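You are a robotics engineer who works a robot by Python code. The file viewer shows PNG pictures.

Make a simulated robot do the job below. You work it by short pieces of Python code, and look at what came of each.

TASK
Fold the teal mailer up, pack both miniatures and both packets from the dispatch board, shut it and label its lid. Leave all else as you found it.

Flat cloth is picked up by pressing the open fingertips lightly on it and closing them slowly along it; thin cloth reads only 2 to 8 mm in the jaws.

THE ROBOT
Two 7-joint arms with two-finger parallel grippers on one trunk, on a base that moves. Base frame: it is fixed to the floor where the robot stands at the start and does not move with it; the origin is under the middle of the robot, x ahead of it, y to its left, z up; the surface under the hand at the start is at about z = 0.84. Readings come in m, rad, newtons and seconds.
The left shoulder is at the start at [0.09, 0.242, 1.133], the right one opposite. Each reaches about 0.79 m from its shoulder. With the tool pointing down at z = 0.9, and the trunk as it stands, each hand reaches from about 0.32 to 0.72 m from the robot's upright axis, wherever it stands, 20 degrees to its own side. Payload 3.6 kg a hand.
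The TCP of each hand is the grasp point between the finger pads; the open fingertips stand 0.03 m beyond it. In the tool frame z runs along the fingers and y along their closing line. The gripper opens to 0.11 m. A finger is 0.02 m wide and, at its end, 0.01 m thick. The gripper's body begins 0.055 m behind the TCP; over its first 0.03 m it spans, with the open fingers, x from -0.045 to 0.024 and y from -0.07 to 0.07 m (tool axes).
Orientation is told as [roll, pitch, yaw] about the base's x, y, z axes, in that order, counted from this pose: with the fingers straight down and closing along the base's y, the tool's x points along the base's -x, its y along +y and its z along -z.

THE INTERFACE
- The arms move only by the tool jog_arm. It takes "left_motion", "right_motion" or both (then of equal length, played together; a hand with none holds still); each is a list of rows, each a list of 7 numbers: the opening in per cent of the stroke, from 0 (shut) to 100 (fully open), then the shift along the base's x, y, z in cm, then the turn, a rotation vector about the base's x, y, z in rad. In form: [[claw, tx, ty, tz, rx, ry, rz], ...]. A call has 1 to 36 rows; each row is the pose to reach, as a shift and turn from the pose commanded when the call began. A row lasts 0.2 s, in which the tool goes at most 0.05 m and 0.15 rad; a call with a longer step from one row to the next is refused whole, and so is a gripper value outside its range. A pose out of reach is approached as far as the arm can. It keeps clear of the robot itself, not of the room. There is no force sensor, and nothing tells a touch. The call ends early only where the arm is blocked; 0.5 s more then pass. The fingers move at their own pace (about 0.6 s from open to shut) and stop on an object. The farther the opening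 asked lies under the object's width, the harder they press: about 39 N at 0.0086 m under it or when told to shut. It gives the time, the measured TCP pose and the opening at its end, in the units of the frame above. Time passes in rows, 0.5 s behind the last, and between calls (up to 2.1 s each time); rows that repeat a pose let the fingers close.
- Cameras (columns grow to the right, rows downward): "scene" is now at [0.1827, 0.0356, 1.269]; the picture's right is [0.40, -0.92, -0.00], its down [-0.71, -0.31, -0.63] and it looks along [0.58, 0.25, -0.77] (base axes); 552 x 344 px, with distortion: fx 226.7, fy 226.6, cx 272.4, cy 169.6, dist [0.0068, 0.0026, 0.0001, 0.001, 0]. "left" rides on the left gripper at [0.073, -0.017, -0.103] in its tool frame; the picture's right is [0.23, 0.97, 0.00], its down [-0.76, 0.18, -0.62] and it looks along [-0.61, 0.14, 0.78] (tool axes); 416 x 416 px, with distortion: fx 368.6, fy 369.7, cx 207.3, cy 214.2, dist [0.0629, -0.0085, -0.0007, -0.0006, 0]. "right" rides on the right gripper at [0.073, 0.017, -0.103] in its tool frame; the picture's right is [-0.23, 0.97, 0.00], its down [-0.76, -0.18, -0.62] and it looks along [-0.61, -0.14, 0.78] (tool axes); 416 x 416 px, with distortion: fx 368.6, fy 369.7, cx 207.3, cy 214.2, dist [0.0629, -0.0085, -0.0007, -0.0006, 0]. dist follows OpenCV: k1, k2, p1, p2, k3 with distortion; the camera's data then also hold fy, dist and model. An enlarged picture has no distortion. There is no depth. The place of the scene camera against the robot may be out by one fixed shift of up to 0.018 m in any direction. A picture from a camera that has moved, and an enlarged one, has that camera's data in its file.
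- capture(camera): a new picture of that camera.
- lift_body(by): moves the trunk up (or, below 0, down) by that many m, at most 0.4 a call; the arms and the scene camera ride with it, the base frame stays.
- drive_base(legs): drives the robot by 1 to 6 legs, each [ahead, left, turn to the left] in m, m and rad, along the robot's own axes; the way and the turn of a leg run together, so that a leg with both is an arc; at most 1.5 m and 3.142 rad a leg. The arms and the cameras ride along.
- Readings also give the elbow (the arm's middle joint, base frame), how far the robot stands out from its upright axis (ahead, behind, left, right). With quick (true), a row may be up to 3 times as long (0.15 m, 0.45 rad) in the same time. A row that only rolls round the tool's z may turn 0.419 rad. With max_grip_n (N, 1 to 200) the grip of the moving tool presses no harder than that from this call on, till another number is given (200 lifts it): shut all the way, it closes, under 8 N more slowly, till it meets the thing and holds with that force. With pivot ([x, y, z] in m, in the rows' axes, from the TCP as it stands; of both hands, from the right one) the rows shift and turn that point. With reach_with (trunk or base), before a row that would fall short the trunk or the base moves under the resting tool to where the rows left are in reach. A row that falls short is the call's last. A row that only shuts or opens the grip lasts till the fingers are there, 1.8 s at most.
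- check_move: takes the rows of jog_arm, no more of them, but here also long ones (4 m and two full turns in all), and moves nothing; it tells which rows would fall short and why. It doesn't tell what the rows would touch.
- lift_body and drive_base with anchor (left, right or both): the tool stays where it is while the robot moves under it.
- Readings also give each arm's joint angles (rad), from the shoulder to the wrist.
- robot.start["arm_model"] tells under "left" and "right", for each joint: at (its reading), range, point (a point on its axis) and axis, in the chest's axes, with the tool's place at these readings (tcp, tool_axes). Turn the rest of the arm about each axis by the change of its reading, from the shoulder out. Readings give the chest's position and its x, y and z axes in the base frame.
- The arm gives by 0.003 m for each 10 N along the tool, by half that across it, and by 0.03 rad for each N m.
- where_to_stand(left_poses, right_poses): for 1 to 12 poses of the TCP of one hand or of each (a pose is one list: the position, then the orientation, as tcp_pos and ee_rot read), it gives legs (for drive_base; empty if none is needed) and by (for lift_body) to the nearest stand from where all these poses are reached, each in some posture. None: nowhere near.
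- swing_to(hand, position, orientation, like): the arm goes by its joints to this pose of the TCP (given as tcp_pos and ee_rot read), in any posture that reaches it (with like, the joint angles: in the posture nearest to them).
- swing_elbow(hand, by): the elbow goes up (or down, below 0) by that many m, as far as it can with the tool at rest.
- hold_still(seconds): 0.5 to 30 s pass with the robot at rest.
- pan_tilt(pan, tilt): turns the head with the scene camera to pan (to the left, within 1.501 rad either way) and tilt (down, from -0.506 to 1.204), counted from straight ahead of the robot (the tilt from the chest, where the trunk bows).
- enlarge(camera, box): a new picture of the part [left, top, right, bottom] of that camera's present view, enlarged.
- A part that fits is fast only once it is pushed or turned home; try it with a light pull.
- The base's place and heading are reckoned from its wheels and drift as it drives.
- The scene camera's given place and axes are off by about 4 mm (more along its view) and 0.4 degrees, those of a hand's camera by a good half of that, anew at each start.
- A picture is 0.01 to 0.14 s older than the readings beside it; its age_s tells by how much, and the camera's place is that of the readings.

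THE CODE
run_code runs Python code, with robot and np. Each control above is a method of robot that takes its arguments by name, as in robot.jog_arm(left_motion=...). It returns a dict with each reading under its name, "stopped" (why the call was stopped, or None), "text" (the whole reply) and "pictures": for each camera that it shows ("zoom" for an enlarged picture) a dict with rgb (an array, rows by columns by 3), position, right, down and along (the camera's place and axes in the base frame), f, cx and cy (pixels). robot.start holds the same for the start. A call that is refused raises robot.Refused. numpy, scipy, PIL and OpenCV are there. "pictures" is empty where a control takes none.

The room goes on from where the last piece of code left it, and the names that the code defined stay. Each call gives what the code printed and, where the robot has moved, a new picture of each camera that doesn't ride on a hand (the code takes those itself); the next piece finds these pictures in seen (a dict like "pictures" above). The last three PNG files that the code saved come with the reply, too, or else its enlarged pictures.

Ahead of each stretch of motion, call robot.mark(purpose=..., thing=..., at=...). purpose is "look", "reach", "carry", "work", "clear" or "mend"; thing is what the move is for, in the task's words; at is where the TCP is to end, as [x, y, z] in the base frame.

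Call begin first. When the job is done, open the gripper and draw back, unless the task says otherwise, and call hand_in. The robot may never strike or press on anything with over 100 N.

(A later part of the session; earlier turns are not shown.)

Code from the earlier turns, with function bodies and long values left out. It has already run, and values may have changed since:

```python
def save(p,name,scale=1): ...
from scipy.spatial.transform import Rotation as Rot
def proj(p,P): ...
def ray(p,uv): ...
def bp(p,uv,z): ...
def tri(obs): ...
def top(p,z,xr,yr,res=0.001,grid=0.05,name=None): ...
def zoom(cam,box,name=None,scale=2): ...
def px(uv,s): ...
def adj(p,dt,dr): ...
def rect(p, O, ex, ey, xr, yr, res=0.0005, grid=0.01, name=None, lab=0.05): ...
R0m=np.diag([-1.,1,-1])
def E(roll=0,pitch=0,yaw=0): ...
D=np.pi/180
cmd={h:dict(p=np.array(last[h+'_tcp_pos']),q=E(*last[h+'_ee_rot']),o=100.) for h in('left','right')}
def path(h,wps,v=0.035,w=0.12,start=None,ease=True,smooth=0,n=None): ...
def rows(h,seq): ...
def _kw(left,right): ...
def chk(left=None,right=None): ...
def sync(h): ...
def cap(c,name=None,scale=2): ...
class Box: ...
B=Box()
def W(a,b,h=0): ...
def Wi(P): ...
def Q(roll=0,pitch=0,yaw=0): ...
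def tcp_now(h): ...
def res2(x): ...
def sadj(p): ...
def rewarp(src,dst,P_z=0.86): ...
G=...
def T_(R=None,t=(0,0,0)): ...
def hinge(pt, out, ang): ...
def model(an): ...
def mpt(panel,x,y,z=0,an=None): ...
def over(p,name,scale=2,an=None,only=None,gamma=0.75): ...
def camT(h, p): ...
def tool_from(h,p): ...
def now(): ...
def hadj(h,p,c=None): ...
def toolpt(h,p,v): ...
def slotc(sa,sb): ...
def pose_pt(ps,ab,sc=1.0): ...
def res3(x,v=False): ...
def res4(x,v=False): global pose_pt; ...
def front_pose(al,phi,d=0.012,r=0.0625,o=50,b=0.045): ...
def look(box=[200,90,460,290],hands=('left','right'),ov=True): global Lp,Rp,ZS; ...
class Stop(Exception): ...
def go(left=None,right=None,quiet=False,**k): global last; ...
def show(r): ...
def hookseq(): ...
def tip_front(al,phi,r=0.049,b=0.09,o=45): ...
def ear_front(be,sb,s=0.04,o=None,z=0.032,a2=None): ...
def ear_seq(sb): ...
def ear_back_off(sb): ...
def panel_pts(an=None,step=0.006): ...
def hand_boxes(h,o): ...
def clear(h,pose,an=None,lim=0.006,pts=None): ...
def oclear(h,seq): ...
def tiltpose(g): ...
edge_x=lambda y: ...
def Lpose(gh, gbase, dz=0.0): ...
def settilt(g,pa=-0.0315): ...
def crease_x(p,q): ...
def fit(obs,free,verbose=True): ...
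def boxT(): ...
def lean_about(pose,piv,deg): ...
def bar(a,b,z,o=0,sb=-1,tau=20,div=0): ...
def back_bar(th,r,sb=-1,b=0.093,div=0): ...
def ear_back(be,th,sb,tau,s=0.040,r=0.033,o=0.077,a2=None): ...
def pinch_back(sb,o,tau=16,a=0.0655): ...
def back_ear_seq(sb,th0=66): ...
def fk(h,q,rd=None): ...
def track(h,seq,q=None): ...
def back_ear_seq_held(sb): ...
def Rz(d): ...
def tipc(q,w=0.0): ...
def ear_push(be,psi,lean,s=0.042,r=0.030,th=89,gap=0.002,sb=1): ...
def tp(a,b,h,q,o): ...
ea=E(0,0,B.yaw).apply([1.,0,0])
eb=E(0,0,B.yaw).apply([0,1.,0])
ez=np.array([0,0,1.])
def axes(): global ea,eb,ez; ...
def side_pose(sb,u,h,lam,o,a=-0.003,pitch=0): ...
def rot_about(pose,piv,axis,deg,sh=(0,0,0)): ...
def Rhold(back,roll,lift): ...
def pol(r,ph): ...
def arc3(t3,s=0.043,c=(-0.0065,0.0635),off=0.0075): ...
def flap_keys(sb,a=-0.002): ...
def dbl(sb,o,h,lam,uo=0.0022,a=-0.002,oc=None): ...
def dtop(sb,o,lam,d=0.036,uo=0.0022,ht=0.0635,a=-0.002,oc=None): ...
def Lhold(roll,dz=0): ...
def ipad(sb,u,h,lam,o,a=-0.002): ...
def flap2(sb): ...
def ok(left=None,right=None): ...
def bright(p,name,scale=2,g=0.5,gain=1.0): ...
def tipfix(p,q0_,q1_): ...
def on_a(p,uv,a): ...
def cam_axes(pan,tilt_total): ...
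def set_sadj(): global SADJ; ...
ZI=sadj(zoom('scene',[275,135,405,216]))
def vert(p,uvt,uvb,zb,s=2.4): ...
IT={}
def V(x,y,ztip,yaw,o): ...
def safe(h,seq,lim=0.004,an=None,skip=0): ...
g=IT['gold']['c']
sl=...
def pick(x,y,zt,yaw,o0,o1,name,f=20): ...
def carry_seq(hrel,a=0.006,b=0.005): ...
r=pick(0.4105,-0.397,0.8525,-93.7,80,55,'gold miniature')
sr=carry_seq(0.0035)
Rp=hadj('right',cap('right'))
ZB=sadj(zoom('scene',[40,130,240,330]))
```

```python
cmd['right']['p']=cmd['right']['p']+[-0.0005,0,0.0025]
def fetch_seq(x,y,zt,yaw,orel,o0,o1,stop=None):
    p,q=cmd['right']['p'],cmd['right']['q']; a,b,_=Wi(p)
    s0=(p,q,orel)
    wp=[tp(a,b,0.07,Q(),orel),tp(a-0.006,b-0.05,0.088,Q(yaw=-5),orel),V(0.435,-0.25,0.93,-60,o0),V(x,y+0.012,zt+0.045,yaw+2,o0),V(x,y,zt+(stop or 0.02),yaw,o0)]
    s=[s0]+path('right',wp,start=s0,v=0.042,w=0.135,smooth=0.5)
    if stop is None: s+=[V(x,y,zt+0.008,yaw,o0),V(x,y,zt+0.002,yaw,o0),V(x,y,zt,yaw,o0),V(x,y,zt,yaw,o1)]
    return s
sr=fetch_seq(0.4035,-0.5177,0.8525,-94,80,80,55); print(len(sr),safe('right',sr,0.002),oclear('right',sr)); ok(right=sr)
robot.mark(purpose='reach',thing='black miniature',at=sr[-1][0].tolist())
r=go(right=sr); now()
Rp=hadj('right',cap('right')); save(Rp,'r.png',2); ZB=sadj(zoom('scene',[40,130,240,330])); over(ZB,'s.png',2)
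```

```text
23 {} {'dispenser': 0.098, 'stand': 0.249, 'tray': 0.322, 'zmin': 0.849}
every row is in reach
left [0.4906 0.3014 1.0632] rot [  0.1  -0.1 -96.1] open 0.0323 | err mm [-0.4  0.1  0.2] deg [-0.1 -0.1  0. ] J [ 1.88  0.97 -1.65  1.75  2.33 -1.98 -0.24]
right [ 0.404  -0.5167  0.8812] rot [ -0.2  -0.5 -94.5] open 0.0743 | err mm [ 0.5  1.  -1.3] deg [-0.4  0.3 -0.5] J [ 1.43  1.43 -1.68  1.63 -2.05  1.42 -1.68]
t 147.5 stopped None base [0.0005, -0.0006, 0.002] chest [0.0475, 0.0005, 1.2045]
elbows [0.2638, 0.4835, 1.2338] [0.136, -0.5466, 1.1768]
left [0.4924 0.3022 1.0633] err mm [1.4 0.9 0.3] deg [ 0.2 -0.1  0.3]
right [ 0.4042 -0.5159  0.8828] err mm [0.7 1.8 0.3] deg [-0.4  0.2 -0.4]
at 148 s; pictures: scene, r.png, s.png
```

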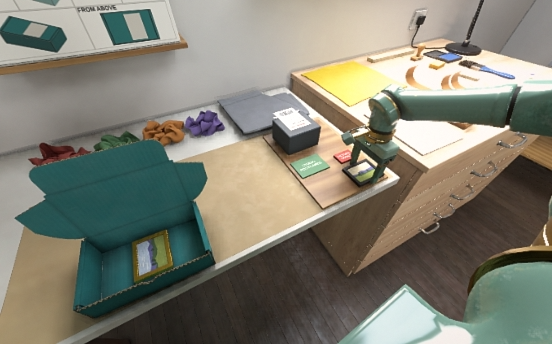

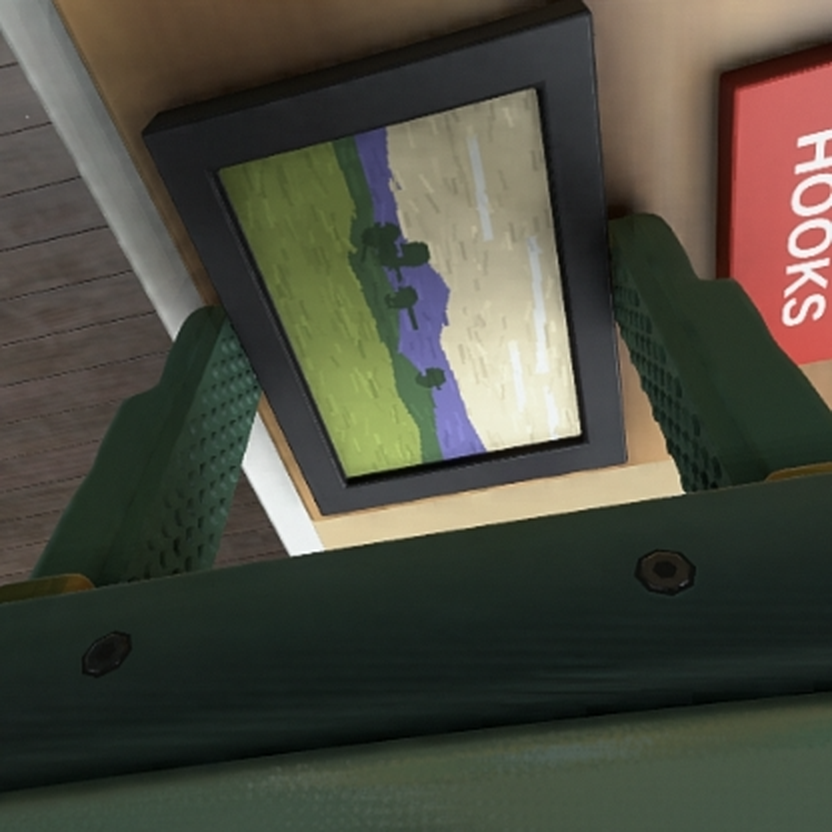

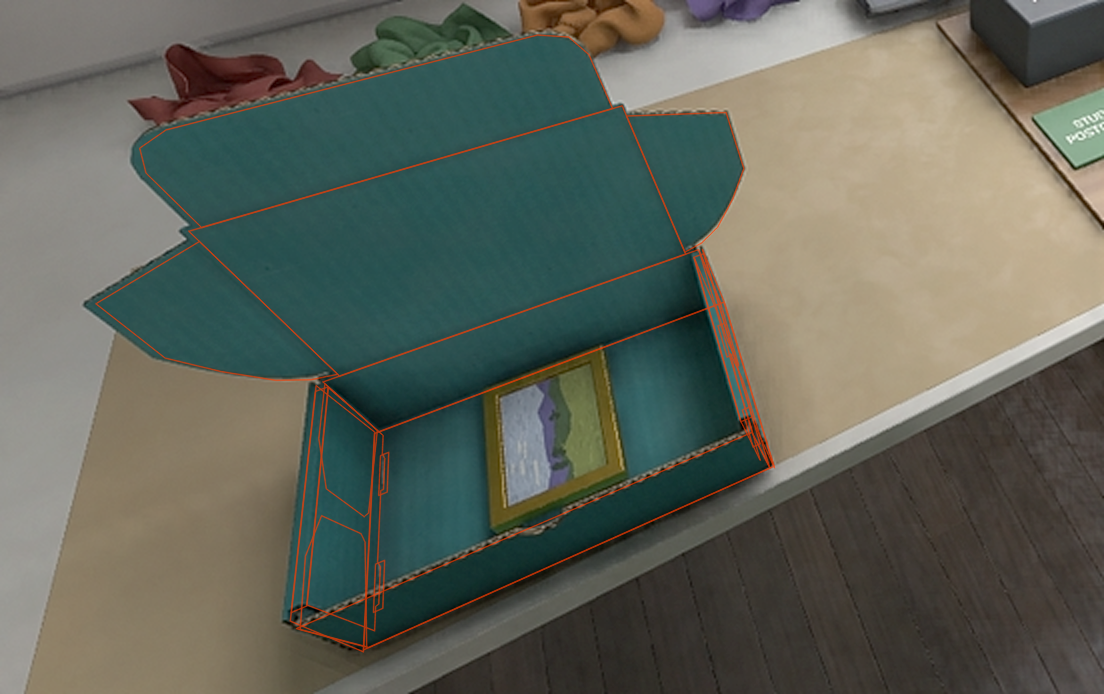

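```python
sr=carry_seq(0.0155); print(len(sr),safe('right',sr,0.002)); ok(right=sr)
robot.mark(purpose='carry',thing='black miniature',at=sr[-1][0].tolist())
r=go(right=sr); assert r['right_opening']>0.07
Rp=hadj('right',cap('right')); save(Rp,'l.png',2)
sr=fetch_seq(0.5095,-0.4034,0.848,-93.8,80,78,50,stop=0.02); print(len(sr),safe('right',sr,0.002),oclear('right',sr)); ok(right=sr)
robot.mark(purpose='reach',thing='studio postcards packet',at=[0.5095,-0.4034,0.878])
r=go(right=sr); now()
Rp=hadj('right',cap('right')); save(Rp,'r.png',2); ZB=sadj(zoom('scene',[40,130,240,330])); over(ZB,'s.png',2)
```

```text
21 {}
every row is in reach
left [0.4907 0.3016 1.0631] rot [  0.1  -0.2 -96. ] open 0.0323 | err mm [-0.3  0.3  0.1] deg [-0.2 -0.1  0.1] J [ 1.88  0.97 -1.65  1.75  2.33 -1.98 -0.24]
right [0.4684 0.0648 0.8877] rot [-0.2 -0.5 -6.5] open 0.0743 | err mm [-1.6 -0.  -1. ] deg [-0.2 -0.5 -0.4] J [ 1.54 -0.04 -1.77  1.26 -2.16  1.61 -2.17]
t 152.0 stopped None base [0.0005, -0.0006, 0.002] chest [0.0476, 0.0007, 1.2044]
elbows [0.2628, 0.4832, 1.2345] [0.375, -0.1997, 1.1445]
16 {} {'dispenser': 0.009, 'stand': 0.249, 'tray': 0.323, 'zmin': 0.859}
every row is in reach
left [0.4907 0.3015 1.0632] rot [  0.1  -0.2 -96. ] open 0.0323 | err mm [-0.3  0.2  0.2] deg [-0.2 -0.1  0.1] J [ 1.88  0.97 -1.65  1.75  2.34 -1.98 -0.24]
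right [ 0.5086 -0.4059  0.8963] rot [ -0.2  -0.3 -94.1] open 0.0864 | err mm [-0.9 -2.5 -1.7] deg [-0.3  0.2 -0.3] J [ 1.49  1.04 -1.63  1.46 -2.12  1.57 -1.52]
t 155.9 stopped None base [0.0005, -0.0006, 0.002] chest [0.0481, 0.0, 1.2034]
elbows [0.2628, 0.4832, 1.2345] [0.2459, -0.4957, 1.1618]
left [0.4924 0.3023 1.0634] err mm [1.4 1.  0.4] deg [ 0.2 -0.1  0.3]
right [ 0.5106 -0.4042  0.8958] err mm [ 1.1 -0.8 -2.2] deg [-0.1  0.3 -0.3]
at 156 s; pictures: scene, l.png, r.png, s.png
```

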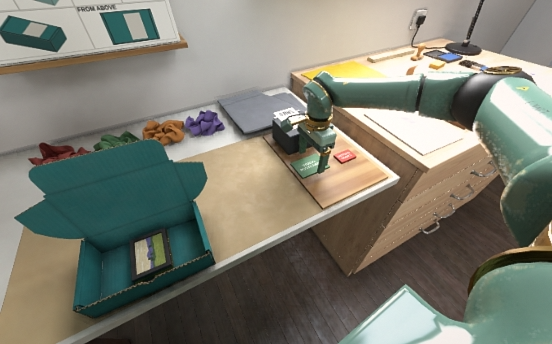

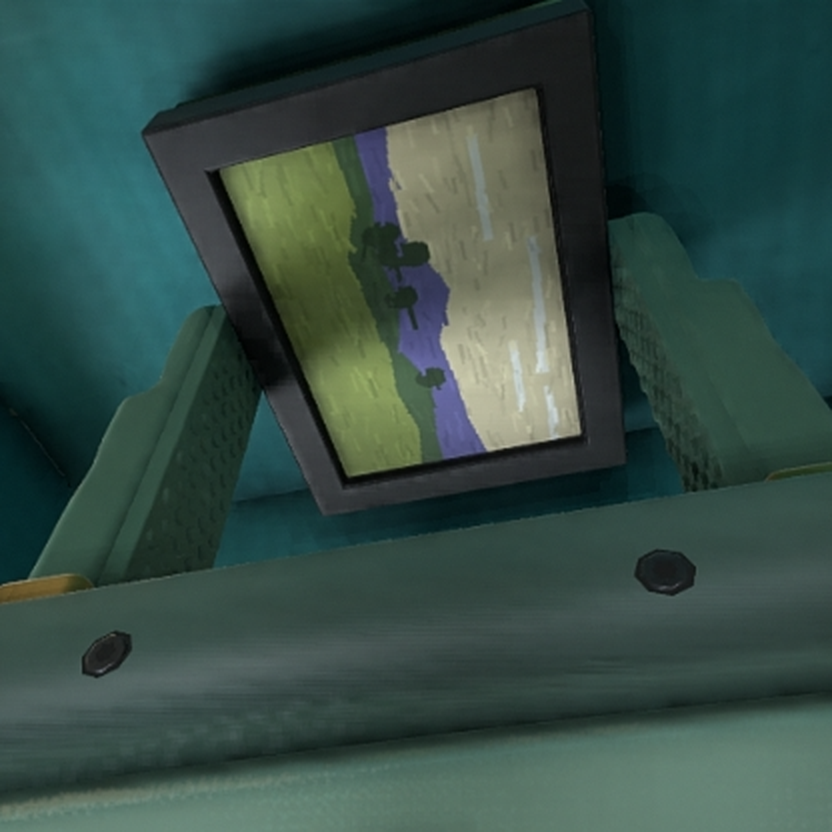

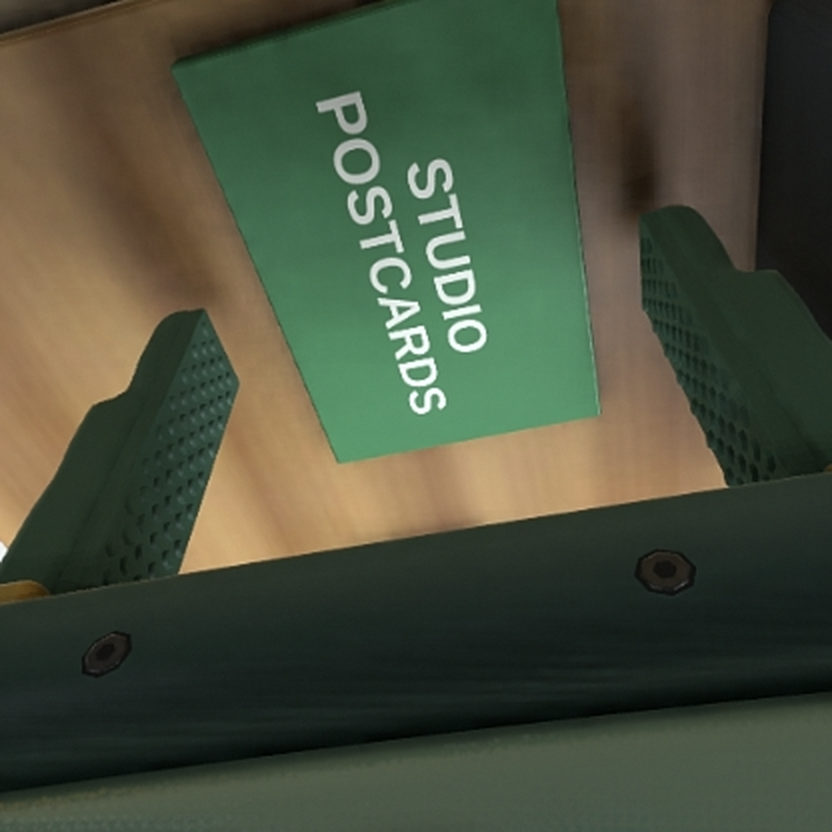

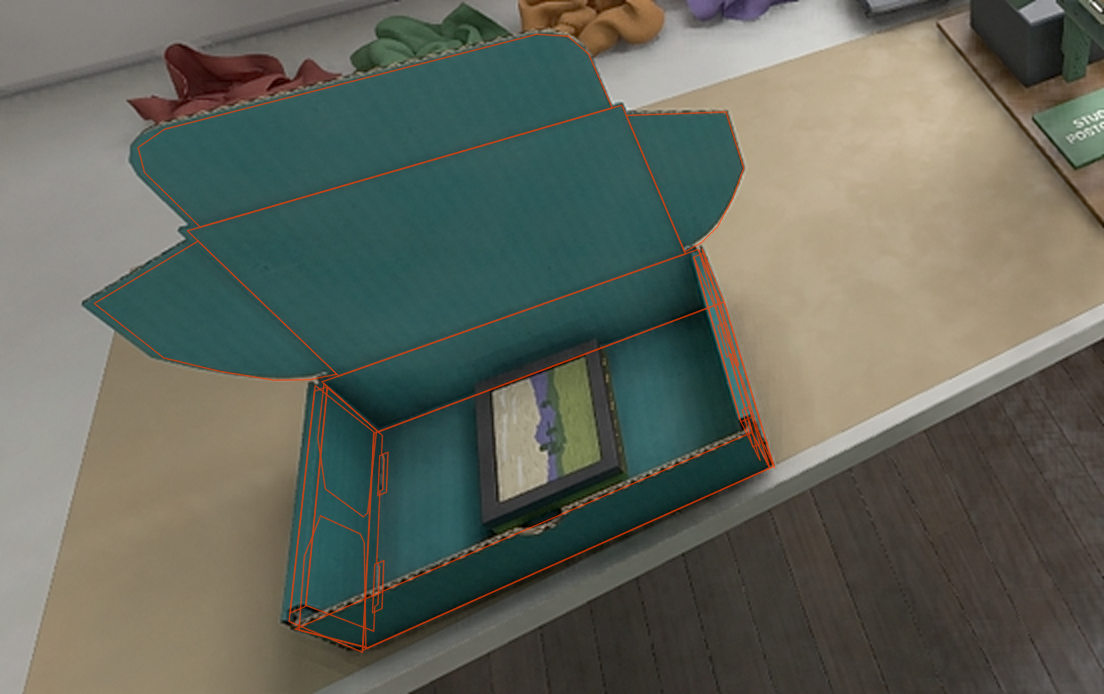

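```python
for nm,a,b in(('nl',(281,438),(173,70)),('nr',(559,325),(339,463)),('fr',(417,188),(600,414))):
    X,res=tri([(ZI,px(a,2.4)),(Rp,px(b,2))]); print(nm,np.round(X,4),'hand@z',np.round(bp(Rp,[px(b,2)],0.8534)[0],4))
P=bp(Rp,[px((173,70),2),px((600,414),2)],0.8534); c=P.mean(0); print(c)
cmd['right']['p']=cmd['right']['p']+[0,-0.001,-0.0015]
r=pick(c[0],c[1],0.8482,-93.8,78,50,'studio postcards packet',f=15); now()
Rp=hadj('right',cap('right')); save(Rp,'r.png',2)
```

```text
nl [ 0.48   -0.3521  0.8557] hand@z [ 0.4788 -0.353   0.8534]
nr [ 0.4736 -0.4496  0.8547] hand@z [ 0.4731 -0.4509  0.8534]
fr [ 0.5414 -0.451   0.8573] hand@z [ 0.5417 -0.4547  0.8534]
[ 0.5103 -0.4039  0.8534]
left [0.4907 0.3013 1.0632] rot [  0.1  -0.1 -96.1] open 0.0323 | err mm [-0.3 -0.   0.2] deg [-0.1 -0.1  0. ] J [ 1.88  0.97 -1.65  1.75  2.34 -1.98 -0.24]
right [ 0.5095 -0.4039  0.879 ] rot [ -0.2  -0.3 -94.1] open 0.0693 | err mm [-0.8 -0.   0.8] deg [-0.3  0.2 -0.3] J [ 1.45  1.02 -1.63  1.44 -2.12  1.53 -1.51]
t 158.1 stopped None base [0.0005, -0.0006, 0.002] chest [0.0481, -0.0001, 1.2035]
elbows [0.2628, 0.4832, 1.2345] [0.2479, -0.4953, 1.1581]
left [0.4925 0.3021 1.0633] err mm [1.5 0.8 0.3] deg [ 0.2 -0.1  0.3]
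right [ 0.5109 -0.4031  0.8789] err mm [0.7 0.8 0.7] deg [-0.2  0.2 -0.3]
at 158 s; pictures: scene, r.png
```

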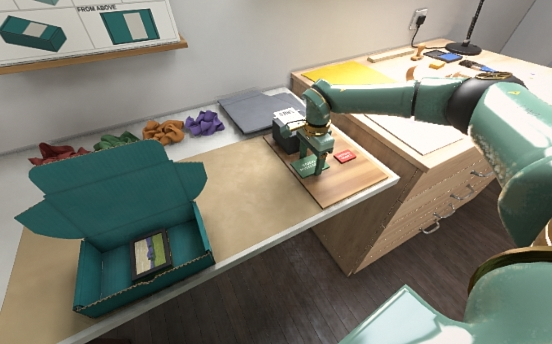

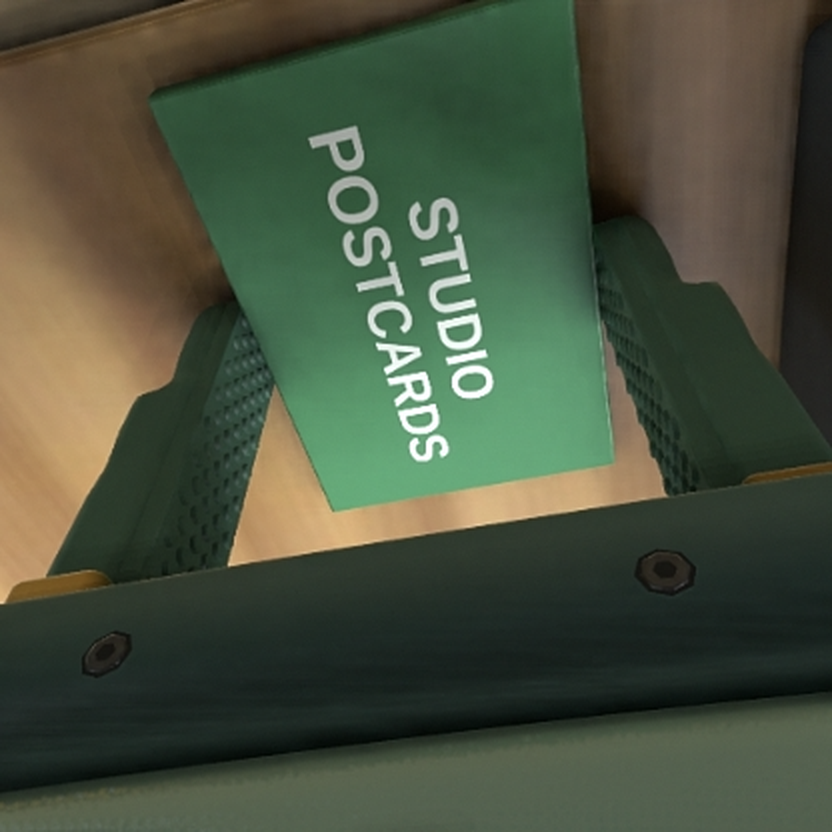

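```python
sr=carry_seq(0.0228); print(len(sr),safe('right',sr,0.002),oclear('right',sr)); ok(right=sr)
robot.mark(purpose='carry',thing='studio postcards packet',at=sr[-1][0].tolist())
r=go(right=sr); now(); assert r['right_opening']>0.065
Rp=hadj('right',cap('right')); save(Rp,'l.png',2)
sr=fetch_seq(0.4815,-0.5213,0.8505,-93.8,76,56,22); print(len(sr),safe('right',sr,0.002),oclear('right',sr)); ok(right=sr)
robot.mark(purpose='reach',thing='picture hooks packet',at=sr[-1][0].tolist())
r=go(right=sr); now()
Rp=hadj('right',cap('right')); save(Rp,'r.png',2); ZB=sadj(zoom('scene',[40,130,240,330])); over(ZB,'s.png',2)
```

```text
19 {} {'dispenser': 0.024, 'stand': 0.25, 'tray': 0.325, 'zmin': 0.864}
every row is in reach
left [0.4907 0.3016 1.0631] rot [  0.1  -0.2 -96. ] open 0.0323 | err mm [-0.3  0.3  0.1] deg [-0.2 -0.1  0.1] J [ 1.88  0.97 -1.65  1.75  2.33 -1.98 -0.24]
right [0.4707 0.0643 0.8962] rot [-0.2 -0.2 -6.5] open 0.0692 | err mm [ 0.7 -0.5  0.2] deg [-0.2 -0.1 -0.4] J [ 1.56 -0.04 -1.77  1.27 -2.14  1.61 -2.18]
t 162.3 stopped None base [0.0005, -0.0006, 0.002] chest [0.048, 0.0002, 1.2039]
elbows [0.2628, 0.4832, 1.2345] [0.3732, -0.2008, 1.1544]
left [0.4925 0.3024 1.0633] err mm [1.5 1.1 0.3] deg [ 0.2 -0.1  0.3]
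right [0.4698 0.0635 0.8974] err mm [-0.2 -1.4  1.4] deg [-0.3 -0.1 -0.4]
22 {} {'dispenser': 0.027, 'stand': 0.25, 'tray': 0.325, 'zmin': 0.851}
every row is in reach
left [0.4907 0.3014 1.0632] rot [  0.1  -0.1 -96.1] open 0.0323 | err mm [-0.3  0.1  0.2] deg [-0.1 -0.1  0. ] J [ 1.87  0.97 -1.65  1.75  2.33 -1.98 -0.25]
right [ 0.482  -0.5203  0.8818] rot [ -0.1  -0.2 -94. ] open 0.0393 | err mm [0.5 1.  1.3] deg [-0.2  0.1 -0.2] J [ 1.42  1.18 -1.61  1.28 -2.02  1.49 -1.83]
t 168.5 stopped None base [0.0005, -0.0006, 0.002] chest [0.0478, 0.0001, 1.2069]
elbows [0.2638, 0.4862, 1.236] [0.2061, -0.5207, 1.1654]
left [0.4924 0.3022 1.0633] err mm [1.4 0.9 0.3] deg [ 0.2 -0.1  0.3]
right [ 0.482  -0.5187  0.8825] err mm [0.5 2.6 2. ] deg [ 0.   0.2 -0.2]
at 169 s; pictures: scene, l.png, r.png, s.png
```

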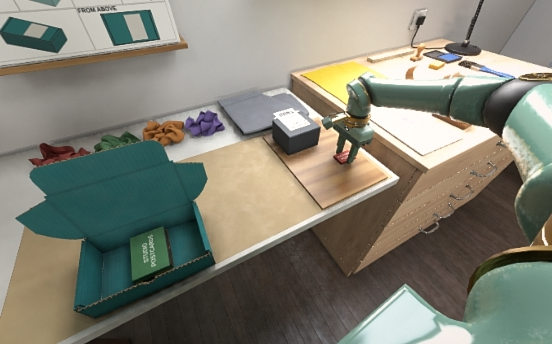

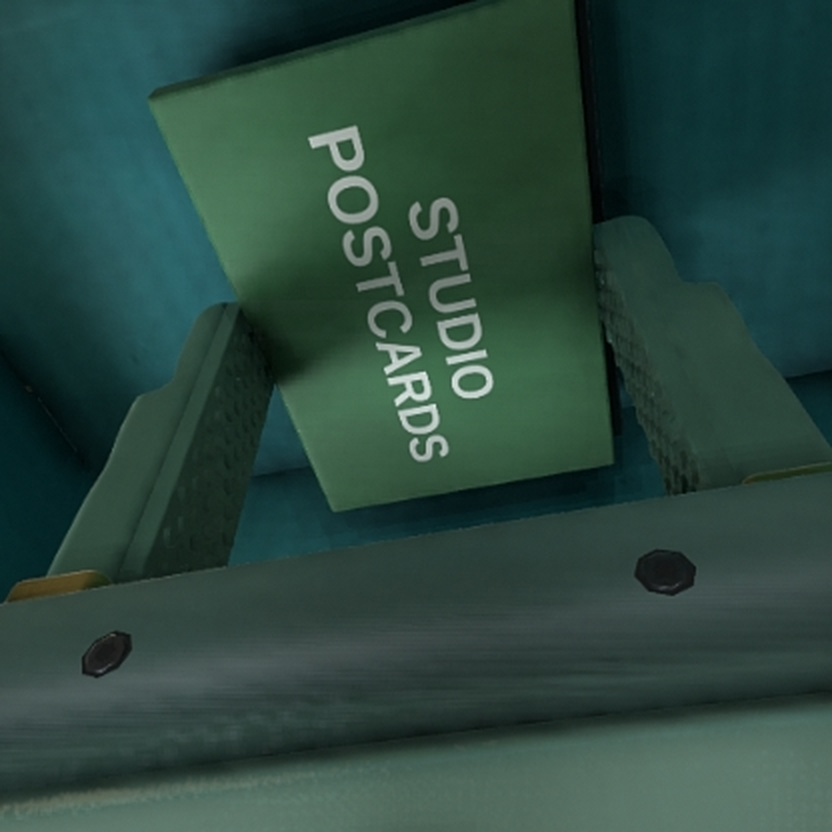

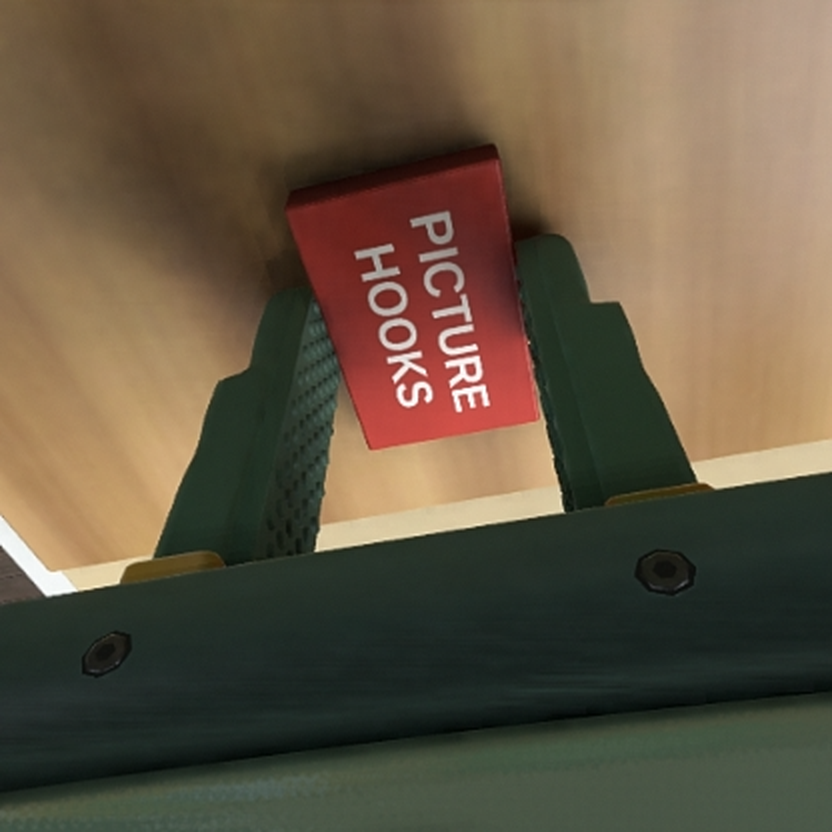

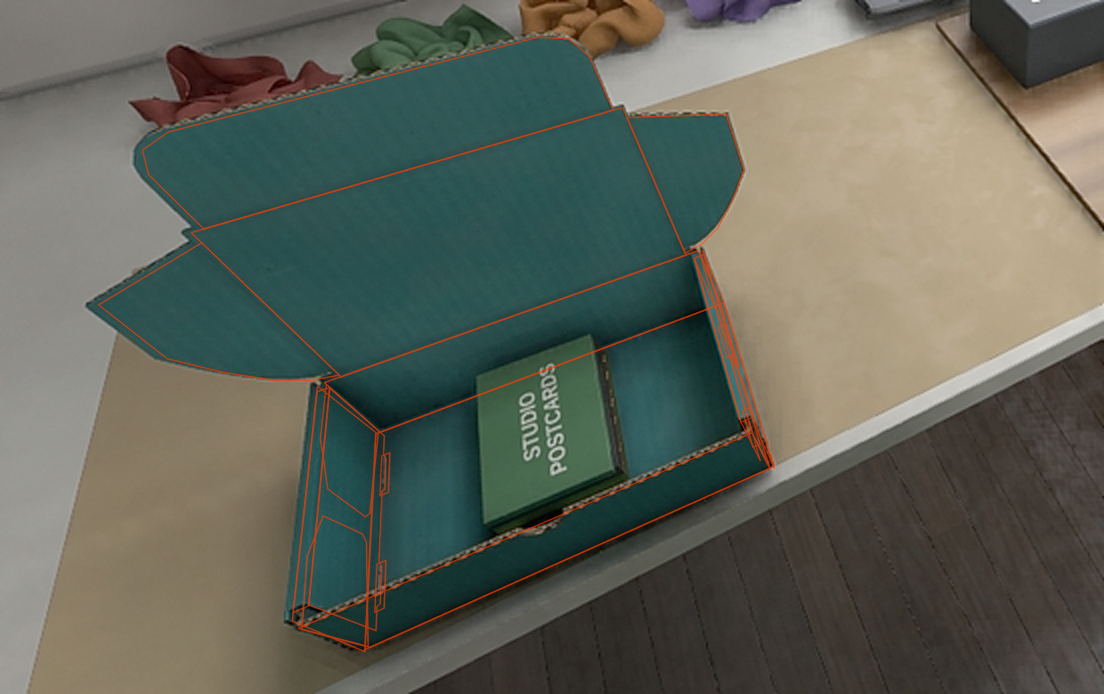

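```python
def lidframe(an=None):
    M=boxT()@model(B.an if an is None else an)['lid'][0]; return M[:3,3],M[:3,0]/np.linalg.norm(M[:3,0]),M[:3,2]/np.linalg.norm(M[:3,2])
def lidrot(an=None):
    H,yl,nl=lidframe(an); return Rot.from_rotvec(eb*np.arctan2(yl@ea,yl@ez))
TAU=18
def wingR(be,s=0.040,y=0.092,zr=None,o=0.035,an=None):
    an={**(an or B.an),'wr':be}; H,yl,nl=lidframe(an); q=lidrot(an)*Q(roll=90-TAU,yaw=-90); t=q.apply([0,0,-1.]); xa=q.apply([-1.,0,0])
    Pc=mpt('wr',s,y,0,an); n=(mpt('wr',s,y,-0.01,an)-Pc)/0.01
    pad=Pc+n*(0.002+0.01*abs(n@xa))-nl*0.009*np.clip((100-be)/25,0,1)
    if zr is not None: o=max(o*0,(pad-H)@nl+zr)
    return (pad-nl*o/2-0.03*t,q,o/0.0011)
def pinchR(o,s=0.034,y=0.092,z=0.001,an=None):
    H,yl,nl=lidframe(an); q=lidrot(an)*Q(roll=90-TAU,yaw=-90); t=q.apply([0,0,-1.])
    return (H+y*yl-(G['LB']-s)*eb+z*nl-0.03*t,q,o)
def wingR_seq():
    s=[wingR(be) for be in(-8,12,32)]+[wingR(54,o=0.042),wingR(76,zr=0.018),wingR(96,zr=0.018),wingR(114,0.039,zr=0.016),wingR(130,0.037,zr=0.013),wingR(144,0.035,zr=0.010),wingR(156,0.034,zr=0.007)]
    return s+[pinchR(13,z=0.002),pinchR(8),pinchR(0),pinchR(0)]
def tuckL(o,b=-0.01,y=0.15,dn=0):
    H,yl,nl=lidframe(); q=lidrot()*Q(yaw=-90); return (H+y*yl+b*eb+(dn-0.001)*nl-0.03*q.apply([0,0,-1.]),q,o)
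sw=wingR_seq()
for p,be in zip(sw,(0,12,32,54,76,96,114,130,144,156,165,170,172,172)): print(be,np.round(Wi(p[0]+0.03*p[1].apply([0,0,-1.])),3),round(p[2]),clear('right',p,{**B.an,'wr':be},lim=0.004))
def anlid(gam,**k): return {**B.an,'lid':180-gam-B.an['b'],**k}
sc=[pinchR(0,an=anlid(g)) for g in(85,75,65,55,45,35,27,20)]
for p,g in zip(sc,(85,75,65,55,45,35,27,20)): print(g,{k:v for k,v in clear('right',p,anlid(g,wr=172,wl=100,tuck=0 if g>30 else 102),lim=0.015).items() if k.split(':')[1] not in('wr','lid')})
pre=[tp(0.006,0.005,0.03,Q(),50),tp(0,-0.08,0.085,Q(roll=12,yaw=-10),45),tp(0.02,-0.19,0.14,Q(roll=50,yaw=-60),35),(sw[0][0]-0.04*eb,sw[0][1],sw[0][2])]
for q,pts in track('right',pre+sw[::3]+sc): print(np.round(q,2),np.round(pts[3],3))
r=chk(right=[V(0.435,-0.24,0.935,-52,22)]+pre+sw+sc)
tl=[tuckL(30,b=0.14),tuckL(30),tuckL(0)]
for q,pts in track('left',tl): print(np.round(q,2),np.round(pts[3],3))
r=chk(left=tl)
```

```text
0 [ 0.111 -0.142  0.151] 32 {}
12 [ 0.098 -0.142  0.152] 32 {'f-:wr': 1}
32 [ 0.085 -0.138  0.153] 32 {'f-:wr': 2}
54 [ 0.077 -0.13   0.154] 38 {'f-:wr': 3}
76 [ 0.071 -0.117  0.154] 43 {'f-:wr': 2}
96 [ 0.066 -0.103  0.155] 52 {'f-:wr': 2}
114 [ 0.066 -0.091  0.155] 49 {'f-:wr': 3}
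130 [ 0.068 -0.082  0.155] 40 {'f-:wr': 3}
144 [ 0.07  -0.076  0.155] 31 {'f-:wr': 2}
156 [ 0.072 -0.072  0.154] 22 {'f-:wr': 2}
165 [ 0.075 -0.068  0.154] 13 {'f-:wr': -1}
170 [ 0.076 -0.068  0.154] 8 {'f+:lid': 3, 'f-:wr': -1, 'F+:lid': 3, 'F-:wr': 3}
172 [ 0.076 -0.068  0.154] 0 {'f+:lid': -2, 'f+:wr': 1, 'f-:lid': 2, 'f-:wr': -4, 'F+:lid': -2, 'F+:wr': 0, 'F-:lid': 2, 'F-:wr': -1}
172 [ 0.076 -0.068  0.154] 0 {'f+:lid': -2, 'f+:wr': 1, 'f-:lid': 2, 'f-:wr': -4, 'F+:lid': -2, 'F+:wr': 0, 'F-:lid': 2, 'F-:wr': -1}
85 {}
75 {}
65 {}
55 {}
45 {}
35 {}
27 {'F-:tuck': 12}
20 {'F-:tuck': 12, 'F-:sr': 13, 'F-:ir': 14}
[ 1.55 -0.04 -1.74  1.27 -2.16  1.64 -2.2 ] [ 0.373 -0.202  1.152]
[ 1.55  0.41 -1.58  1.77 -2.16  1.57 -1.97] [ 0.361 -0.34   1.16 ]
[ 1.08  1.   -1.04  1.93 -1.62  1.16 -1.63] [ 0.23  -0.491  1.105]
[ 1.02  0.76 -0.92  1.37 -1.22  1.28 -1.64] [ 0.266 -0.441  1.067]
[ 1.04  0.69 -0.95  1.38 -1.25  1.2  -1.55] [ 0.279 -0.422  1.061]
[ 0.98  0.75 -0.94  1.57 -1.26  1.09 -1.43] [ 0.263 -0.436  1.056]
[ 1.    0.69 -0.98  1.62 -1.32  0.99 -1.31] [ 0.273 -0.421  1.05 ]
[ 1.02  0.63 -1.    1.58 -1.34  0.98 -1.29] [ 0.283 -0.407  1.049]
[ 1.03  0.61 -1.    1.55 -1.34  0.98 -1.29] [ 0.287 -0.402  1.049]
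[ 0.98  0.66 -1.    1.68 -1.4   0.87 -1.32] [ 0.274 -0.414  1.044]
[ 0.93  0.7  -1.    1.79 -1.47  0.75 -1.36] [ 0.26  -0.425  1.039]
[ 0.87  0.74 -1.01  1.89 -1.54  0.64 -1.42] [ 0.246 -0.433  1.033]
[ 0.81  0.76 -1.02  1.95 -1.62  0.53 -1.49] [ 0.232 -0.439  1.025]
[ 0.74  0.78 -1.03  2.   -1.67  0.42 -1.6 ] [ 0.218 -0.443  1.017]
[ 0.67  0.78 -1.04  2.01 -1.66  0.32 -1.79] [ 0.204 -0.443  1.007]
[ 0.61  0.77 -1.03  2.   -1.55  0.25 -2.06] [ 0.191 -0.441  0.997]
[ 0.5   0.73 -0.95  1.98 -1.43  0.27 -2.38] [ 0.173 -0.432  0.979]
every row is in reach
[ 1.89  0.5  -1.67  1.27  2.48 -2.06 -0.22] [0.35  0.367 1.257]
[ 1.9   0.15 -1.69  1.13  2.51 -2.   -0.05] [0.374 0.26  1.264]
[ 1.9   0.15 -1.69  1.13  2.51 -2.   -0.05] [0.374 0.26  1.264]
every row is in reach
at 169 s; pictures: scene
```

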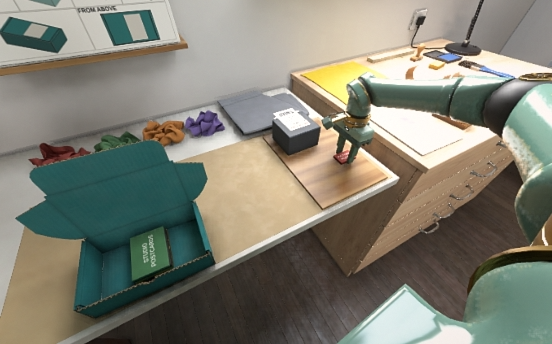

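```python
sr=carry_seq(0.0305); print(len(sr),safe('right',sr,0.002),oclear('right',sr)); ok(right=sr)
robot.mark(purpose='carry',thing='picture hooks packet',at=sr[-1][0].tolist())
r=go(right=sr); now(); assert r['right_opening']>0.035
Rp=hadj('right',cap('right')); over(Rp,'r.png'); Lp=hadj('left',cap('left')); over(Lp,'l.png')
```

```text
21 {} {'dispenser': 0.037, 'stand': 0.251, 'tray': 0.326, 'zmin': 0.867}
every row is in reach
left [0.4906 0.3016 1.0633] rot [  0.1  -0.2 -96. ] open 0.0323 | err mm [-0.4  0.3  0.3] deg [-0.2 -0.1  0.1] J [ 1.87  0.97 -1.65  1.75  2.33 -1.98 -0.25]
right [0.4706 0.0666 0.9038] rot [ 0.1 -0.2 -6.4] open 0.0393 | err mm [0.6 1.8 0.1] deg [ 0.1 -0.2 -0.3] J [ 1.56 -0.04 -1.74  1.27 -2.15  1.64 -2.19]
t 173.0 stopped None base [0.0005, -0.0006, 0.002] chest [0.0476, 0.0003, 1.2074]
elbows [0.264, 0.4828, 1.2357] [0.3743, -0.1982, 1.1553]
left [0.4923 0.3024 1.0634] err mm [1.3 1.1 0.4] deg [ 0.2 -0.1  0.3]
right [0.4708 0.0652 0.9051] err mm [0.9 0.4 1.4] deg [-0.  -0.  -0.4]
at 173 s; pictures: scene, r.png, l.png
```

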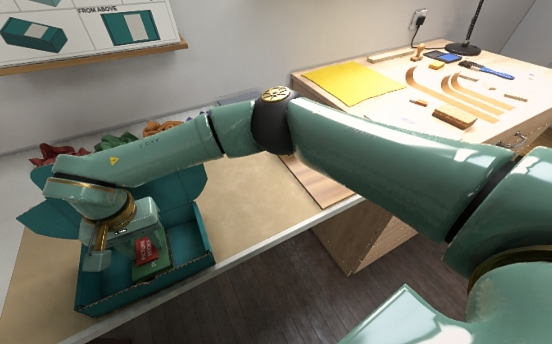

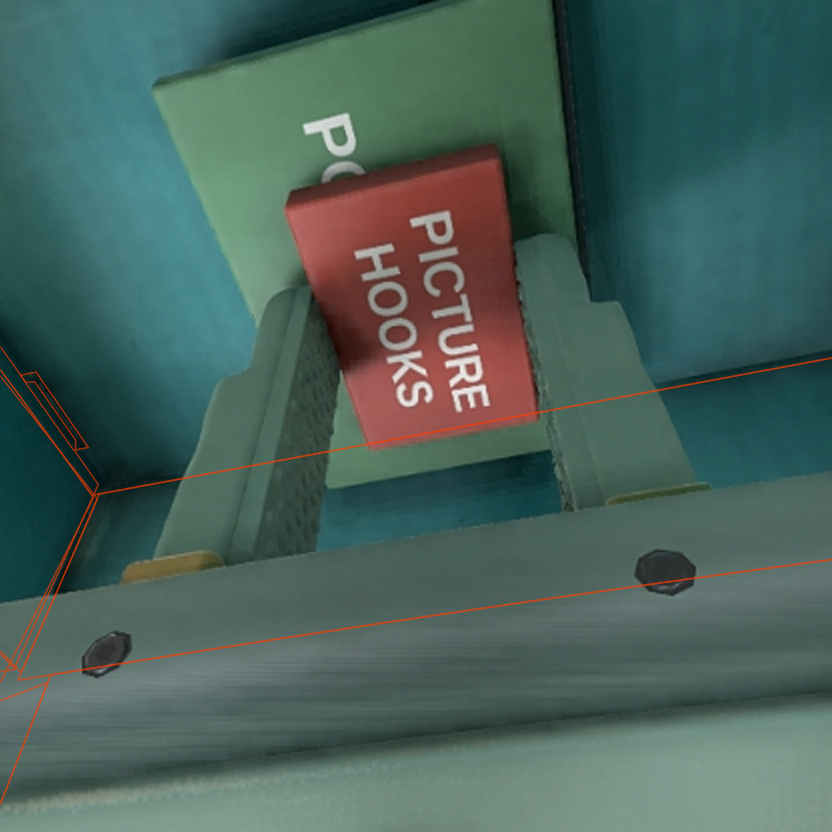

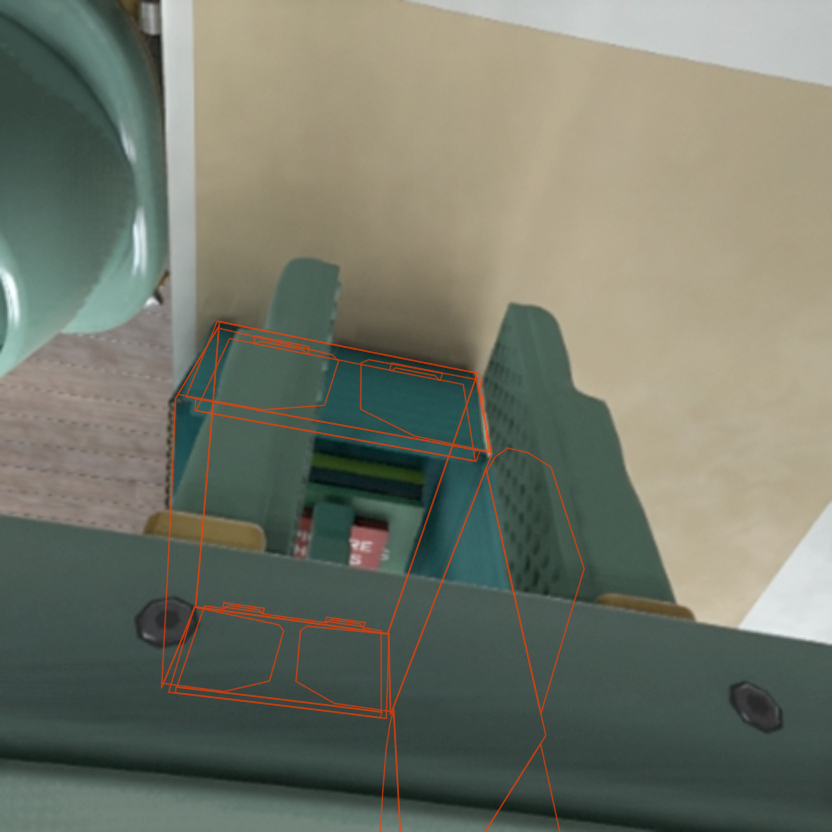

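```python
B.c=B.c-0.001*ea[:2]; axes()
cmd['right']['p']=cmd['right']['p']+[0.0005,0.0007,0.0005]; cmd['left']['p']=cmd['left']['p']+[0.0005,0.0007,0.0003]
w0=wingR(-12); p,q=cmd['right']['p'],cmd['right']['q']; s0=(p,q,48)
wp=[tp(0.005,0.003,0.066,Q(),48),tp(-0.002,-0.05,0.092,Q(roll=10,yaw=-8),45),tp(0.005,-0.16,0.13,Q(roll=42,yaw=-45),38),tp(0.06,-0.20,0.15,Q(roll=66,pitch=2,yaw=-82),32),(w0[0]-0.045*eb,w0[1],w0[2]),w0]
sr=[s0]+path('right',wp,start=s0,v=0.04,w=0.135,smooth=0.4); n=len(sr)
l0=(cmd['left']['p'],cmd['left']['q'],cmd['left']['o'])
sl=[l0]*(n-13)+path('left',[tuckL(36,b=0.17,y=0.153),tuckL(36,b=0.11),tuckL(36,b=-0.01)],n=11,smooth=0.5)+[tuckL(0)]*2
print(n,safe('right',sr,0.004),safe('left',sl[:-2],0.004),oclear('right',sr))
def hh(sl,sr):
    out=[]
    for a,b in zip(sl,sr):
        P=[]
        for h,(p,q,o) in(('left',a),('right',b)):
            Rt=q.as_matrix()@R0m; P.append(np.concatenate([np.array(np.meshgrid(*[np.linspace(x,y,5) for x,y in zip(lo,hi)])).reshape(3,-1).T@Rt.T+p for lo,hi in hand_boxes(h,o).values()]))
        from scipy.spatial import cKDTree
        out.append(cKDTree(P[0]).query(P[1])[0].min())
    return round(min(out),3)
print('hand gap',hh(sl,sr)); ok(left=sl,right=sr)
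robot.mark(purpose='reach',thing='right wing of the lid of the teal mailer',at=sr[-1][0].tolist())
go(left=sl,right=sr,max_grip_n=200); now()
Rp=hadj('right',cap('right')); over(Rp,'r.png'); Lp=hadj('left',cap('left')); over(Lp,'l.png'); ZB=sadj(zoom('scene',[10,110,270,330])); over(ZB,'s.png',2.4)
```

```text
20 {} {} {'dispenser': 0.081, 'stand': 0.251, 'tray': 0.326, 'zmin': 0.874}
hand gap 0.127
every row is in reach
left [0.5427 0.0412 1.0826] rot [ -4.6   0.2 -96. ] open 0.0019 | err mm [-3.  -0.4 -1.8] deg [0.2 0.1 0.1] J [ 1.9   0.16 -1.67  1.16  2.5  -2.01 -0.02]
right [ 0.5564 -0.1201  1.0055] rot [ -15.2   71.  -110.6] open 0.0351 | err mm [-2.4  0.2  1.9] deg [-0.3  0.4 -0.1] J [ 1.05  0.69 -0.95  1.39 -1.26  1.21 -1.54]
t 177.9 stopped None base [0.0005, -0.0006, 0.002] chest [0.0482, -0.0001, 1.206]
elbows [0.3748, 0.2632, 1.2649] [0.2817, -0.4241, 1.0625]
left [0.5443 0.0415 1.0826] err mm [-1.4 -0.1 -1.7] deg [0.4 0.  0.1]
right [ 0.5572 -0.1202  1.005 ] err mm [-1.5  0.1  1.4] deg [-0.2  0.5  0.2]
at 178 s; pictures: scene, r.png, l.png, s.png
```

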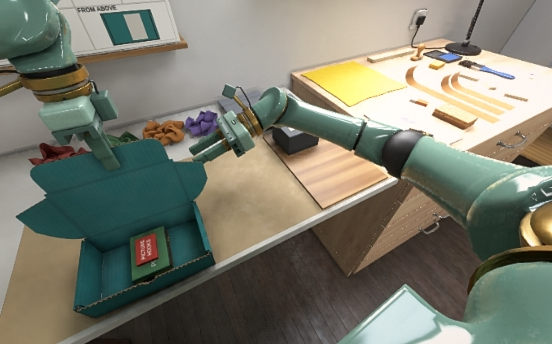

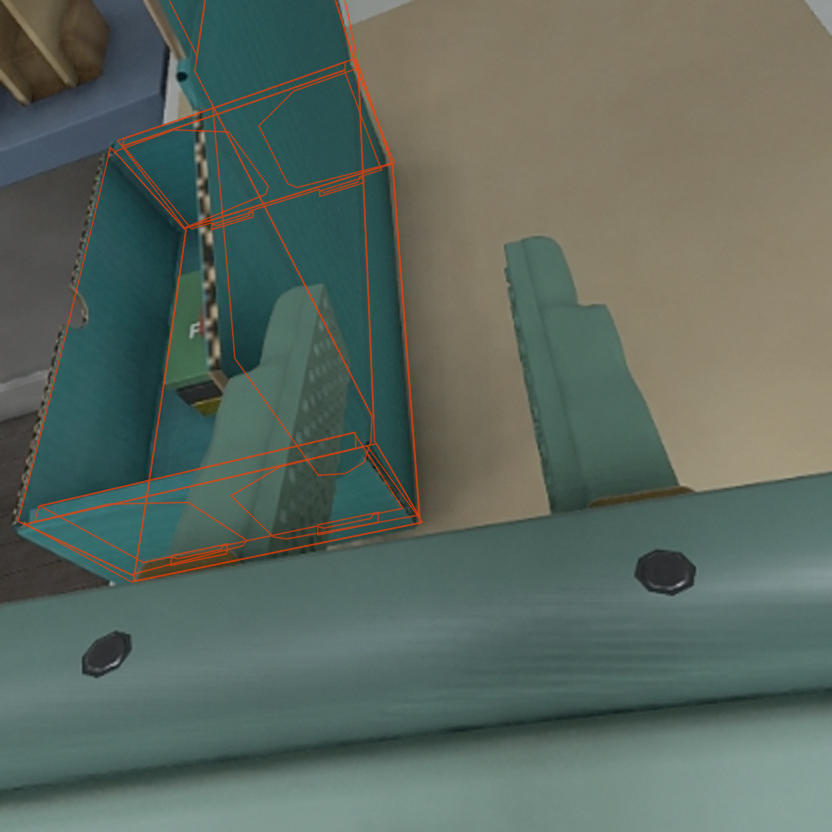

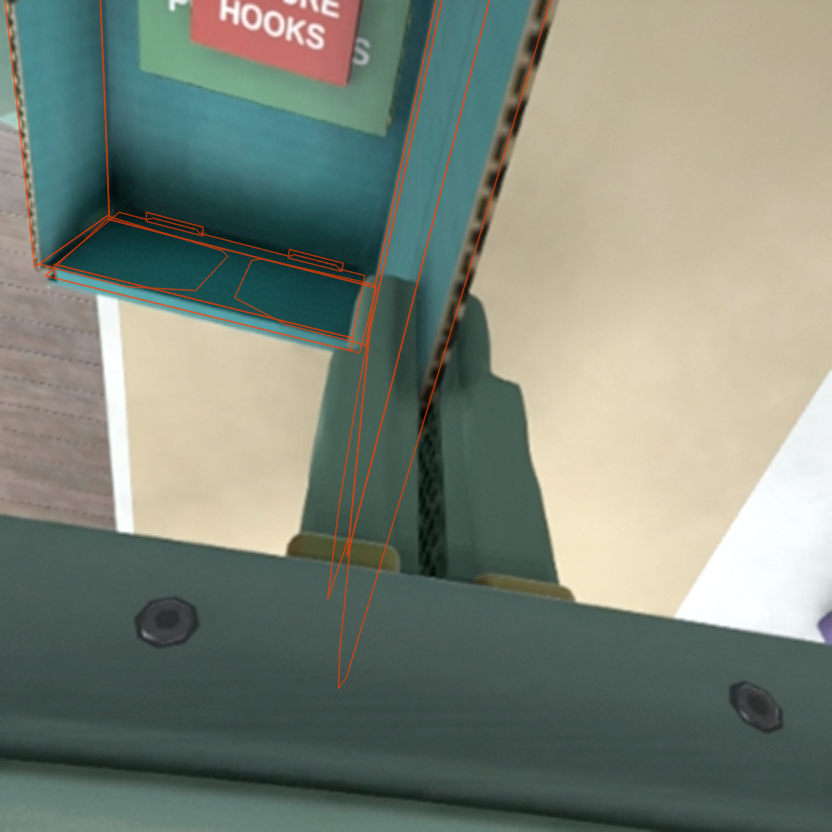

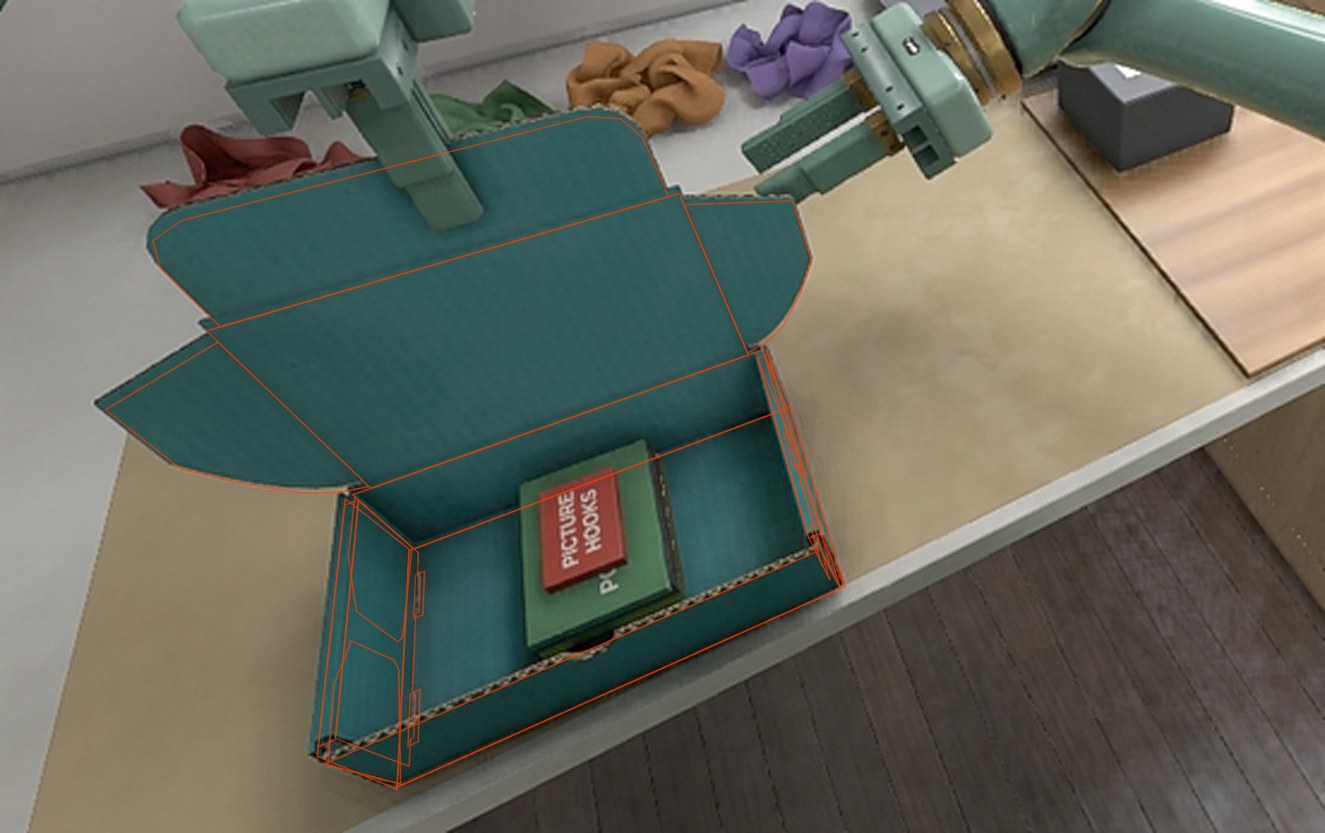

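```python
sw=wingR_seq()[1:]; ok(right=sw)
robot.mark(purpose='work',thing='right wing of the lid of the teal mailer (fold it in)',at=sw[-1][0].tolist())
go(right=sw); now(); B.an['wr']=172
Rp=hadj('right',cap('right')); over(Rp,'r.png'); Lp=hadj('left',cap('left')); over(Lp,'l.png'); ZB=sadj(zoom('scene',[10,110,270,330])); over(ZB,'s.png',2.4)
```

```text
every row is in reach
left [0.544  0.0428 1.0836] rot [ -4.3   0.2 -96.1] open 0.0019 | err mm [-1.7  1.2 -0.8] deg [ 0.2 -0.2  0. ] J [ 1.9   0.17 -1.67  1.16  2.5  -2.   -0.02]
right [ 0.5264 -0.0432  1.0061] rot [ -14.5   71.4 -109.1] open 0.0066 | err mm [-2.   0.   0.1] deg [-0.   0.1  0.8] J [ 1.02  0.62 -0.99  1.56 -1.35  1.   -1.3 ]
t 181.2 stopped None base [0.0005, -0.0006, 0.002] chest [0.0483, -0.0001, 1.206]
elbows [0.3746, 0.264, 1.2616] [0.2858, -0.4022, 1.0467]
left [0.5455 0.0415 1.0814] err mm [-0.2 -0.1 -2.9] deg [ 0.4 -0.3  0.1]
right [ 0.5274 -0.0433  1.007 ] err mm [-1.  -0.1  1. ] deg [0.  0.1 0.8]
at 181 s; pictures: scene, r.png, l.png, s.png
```

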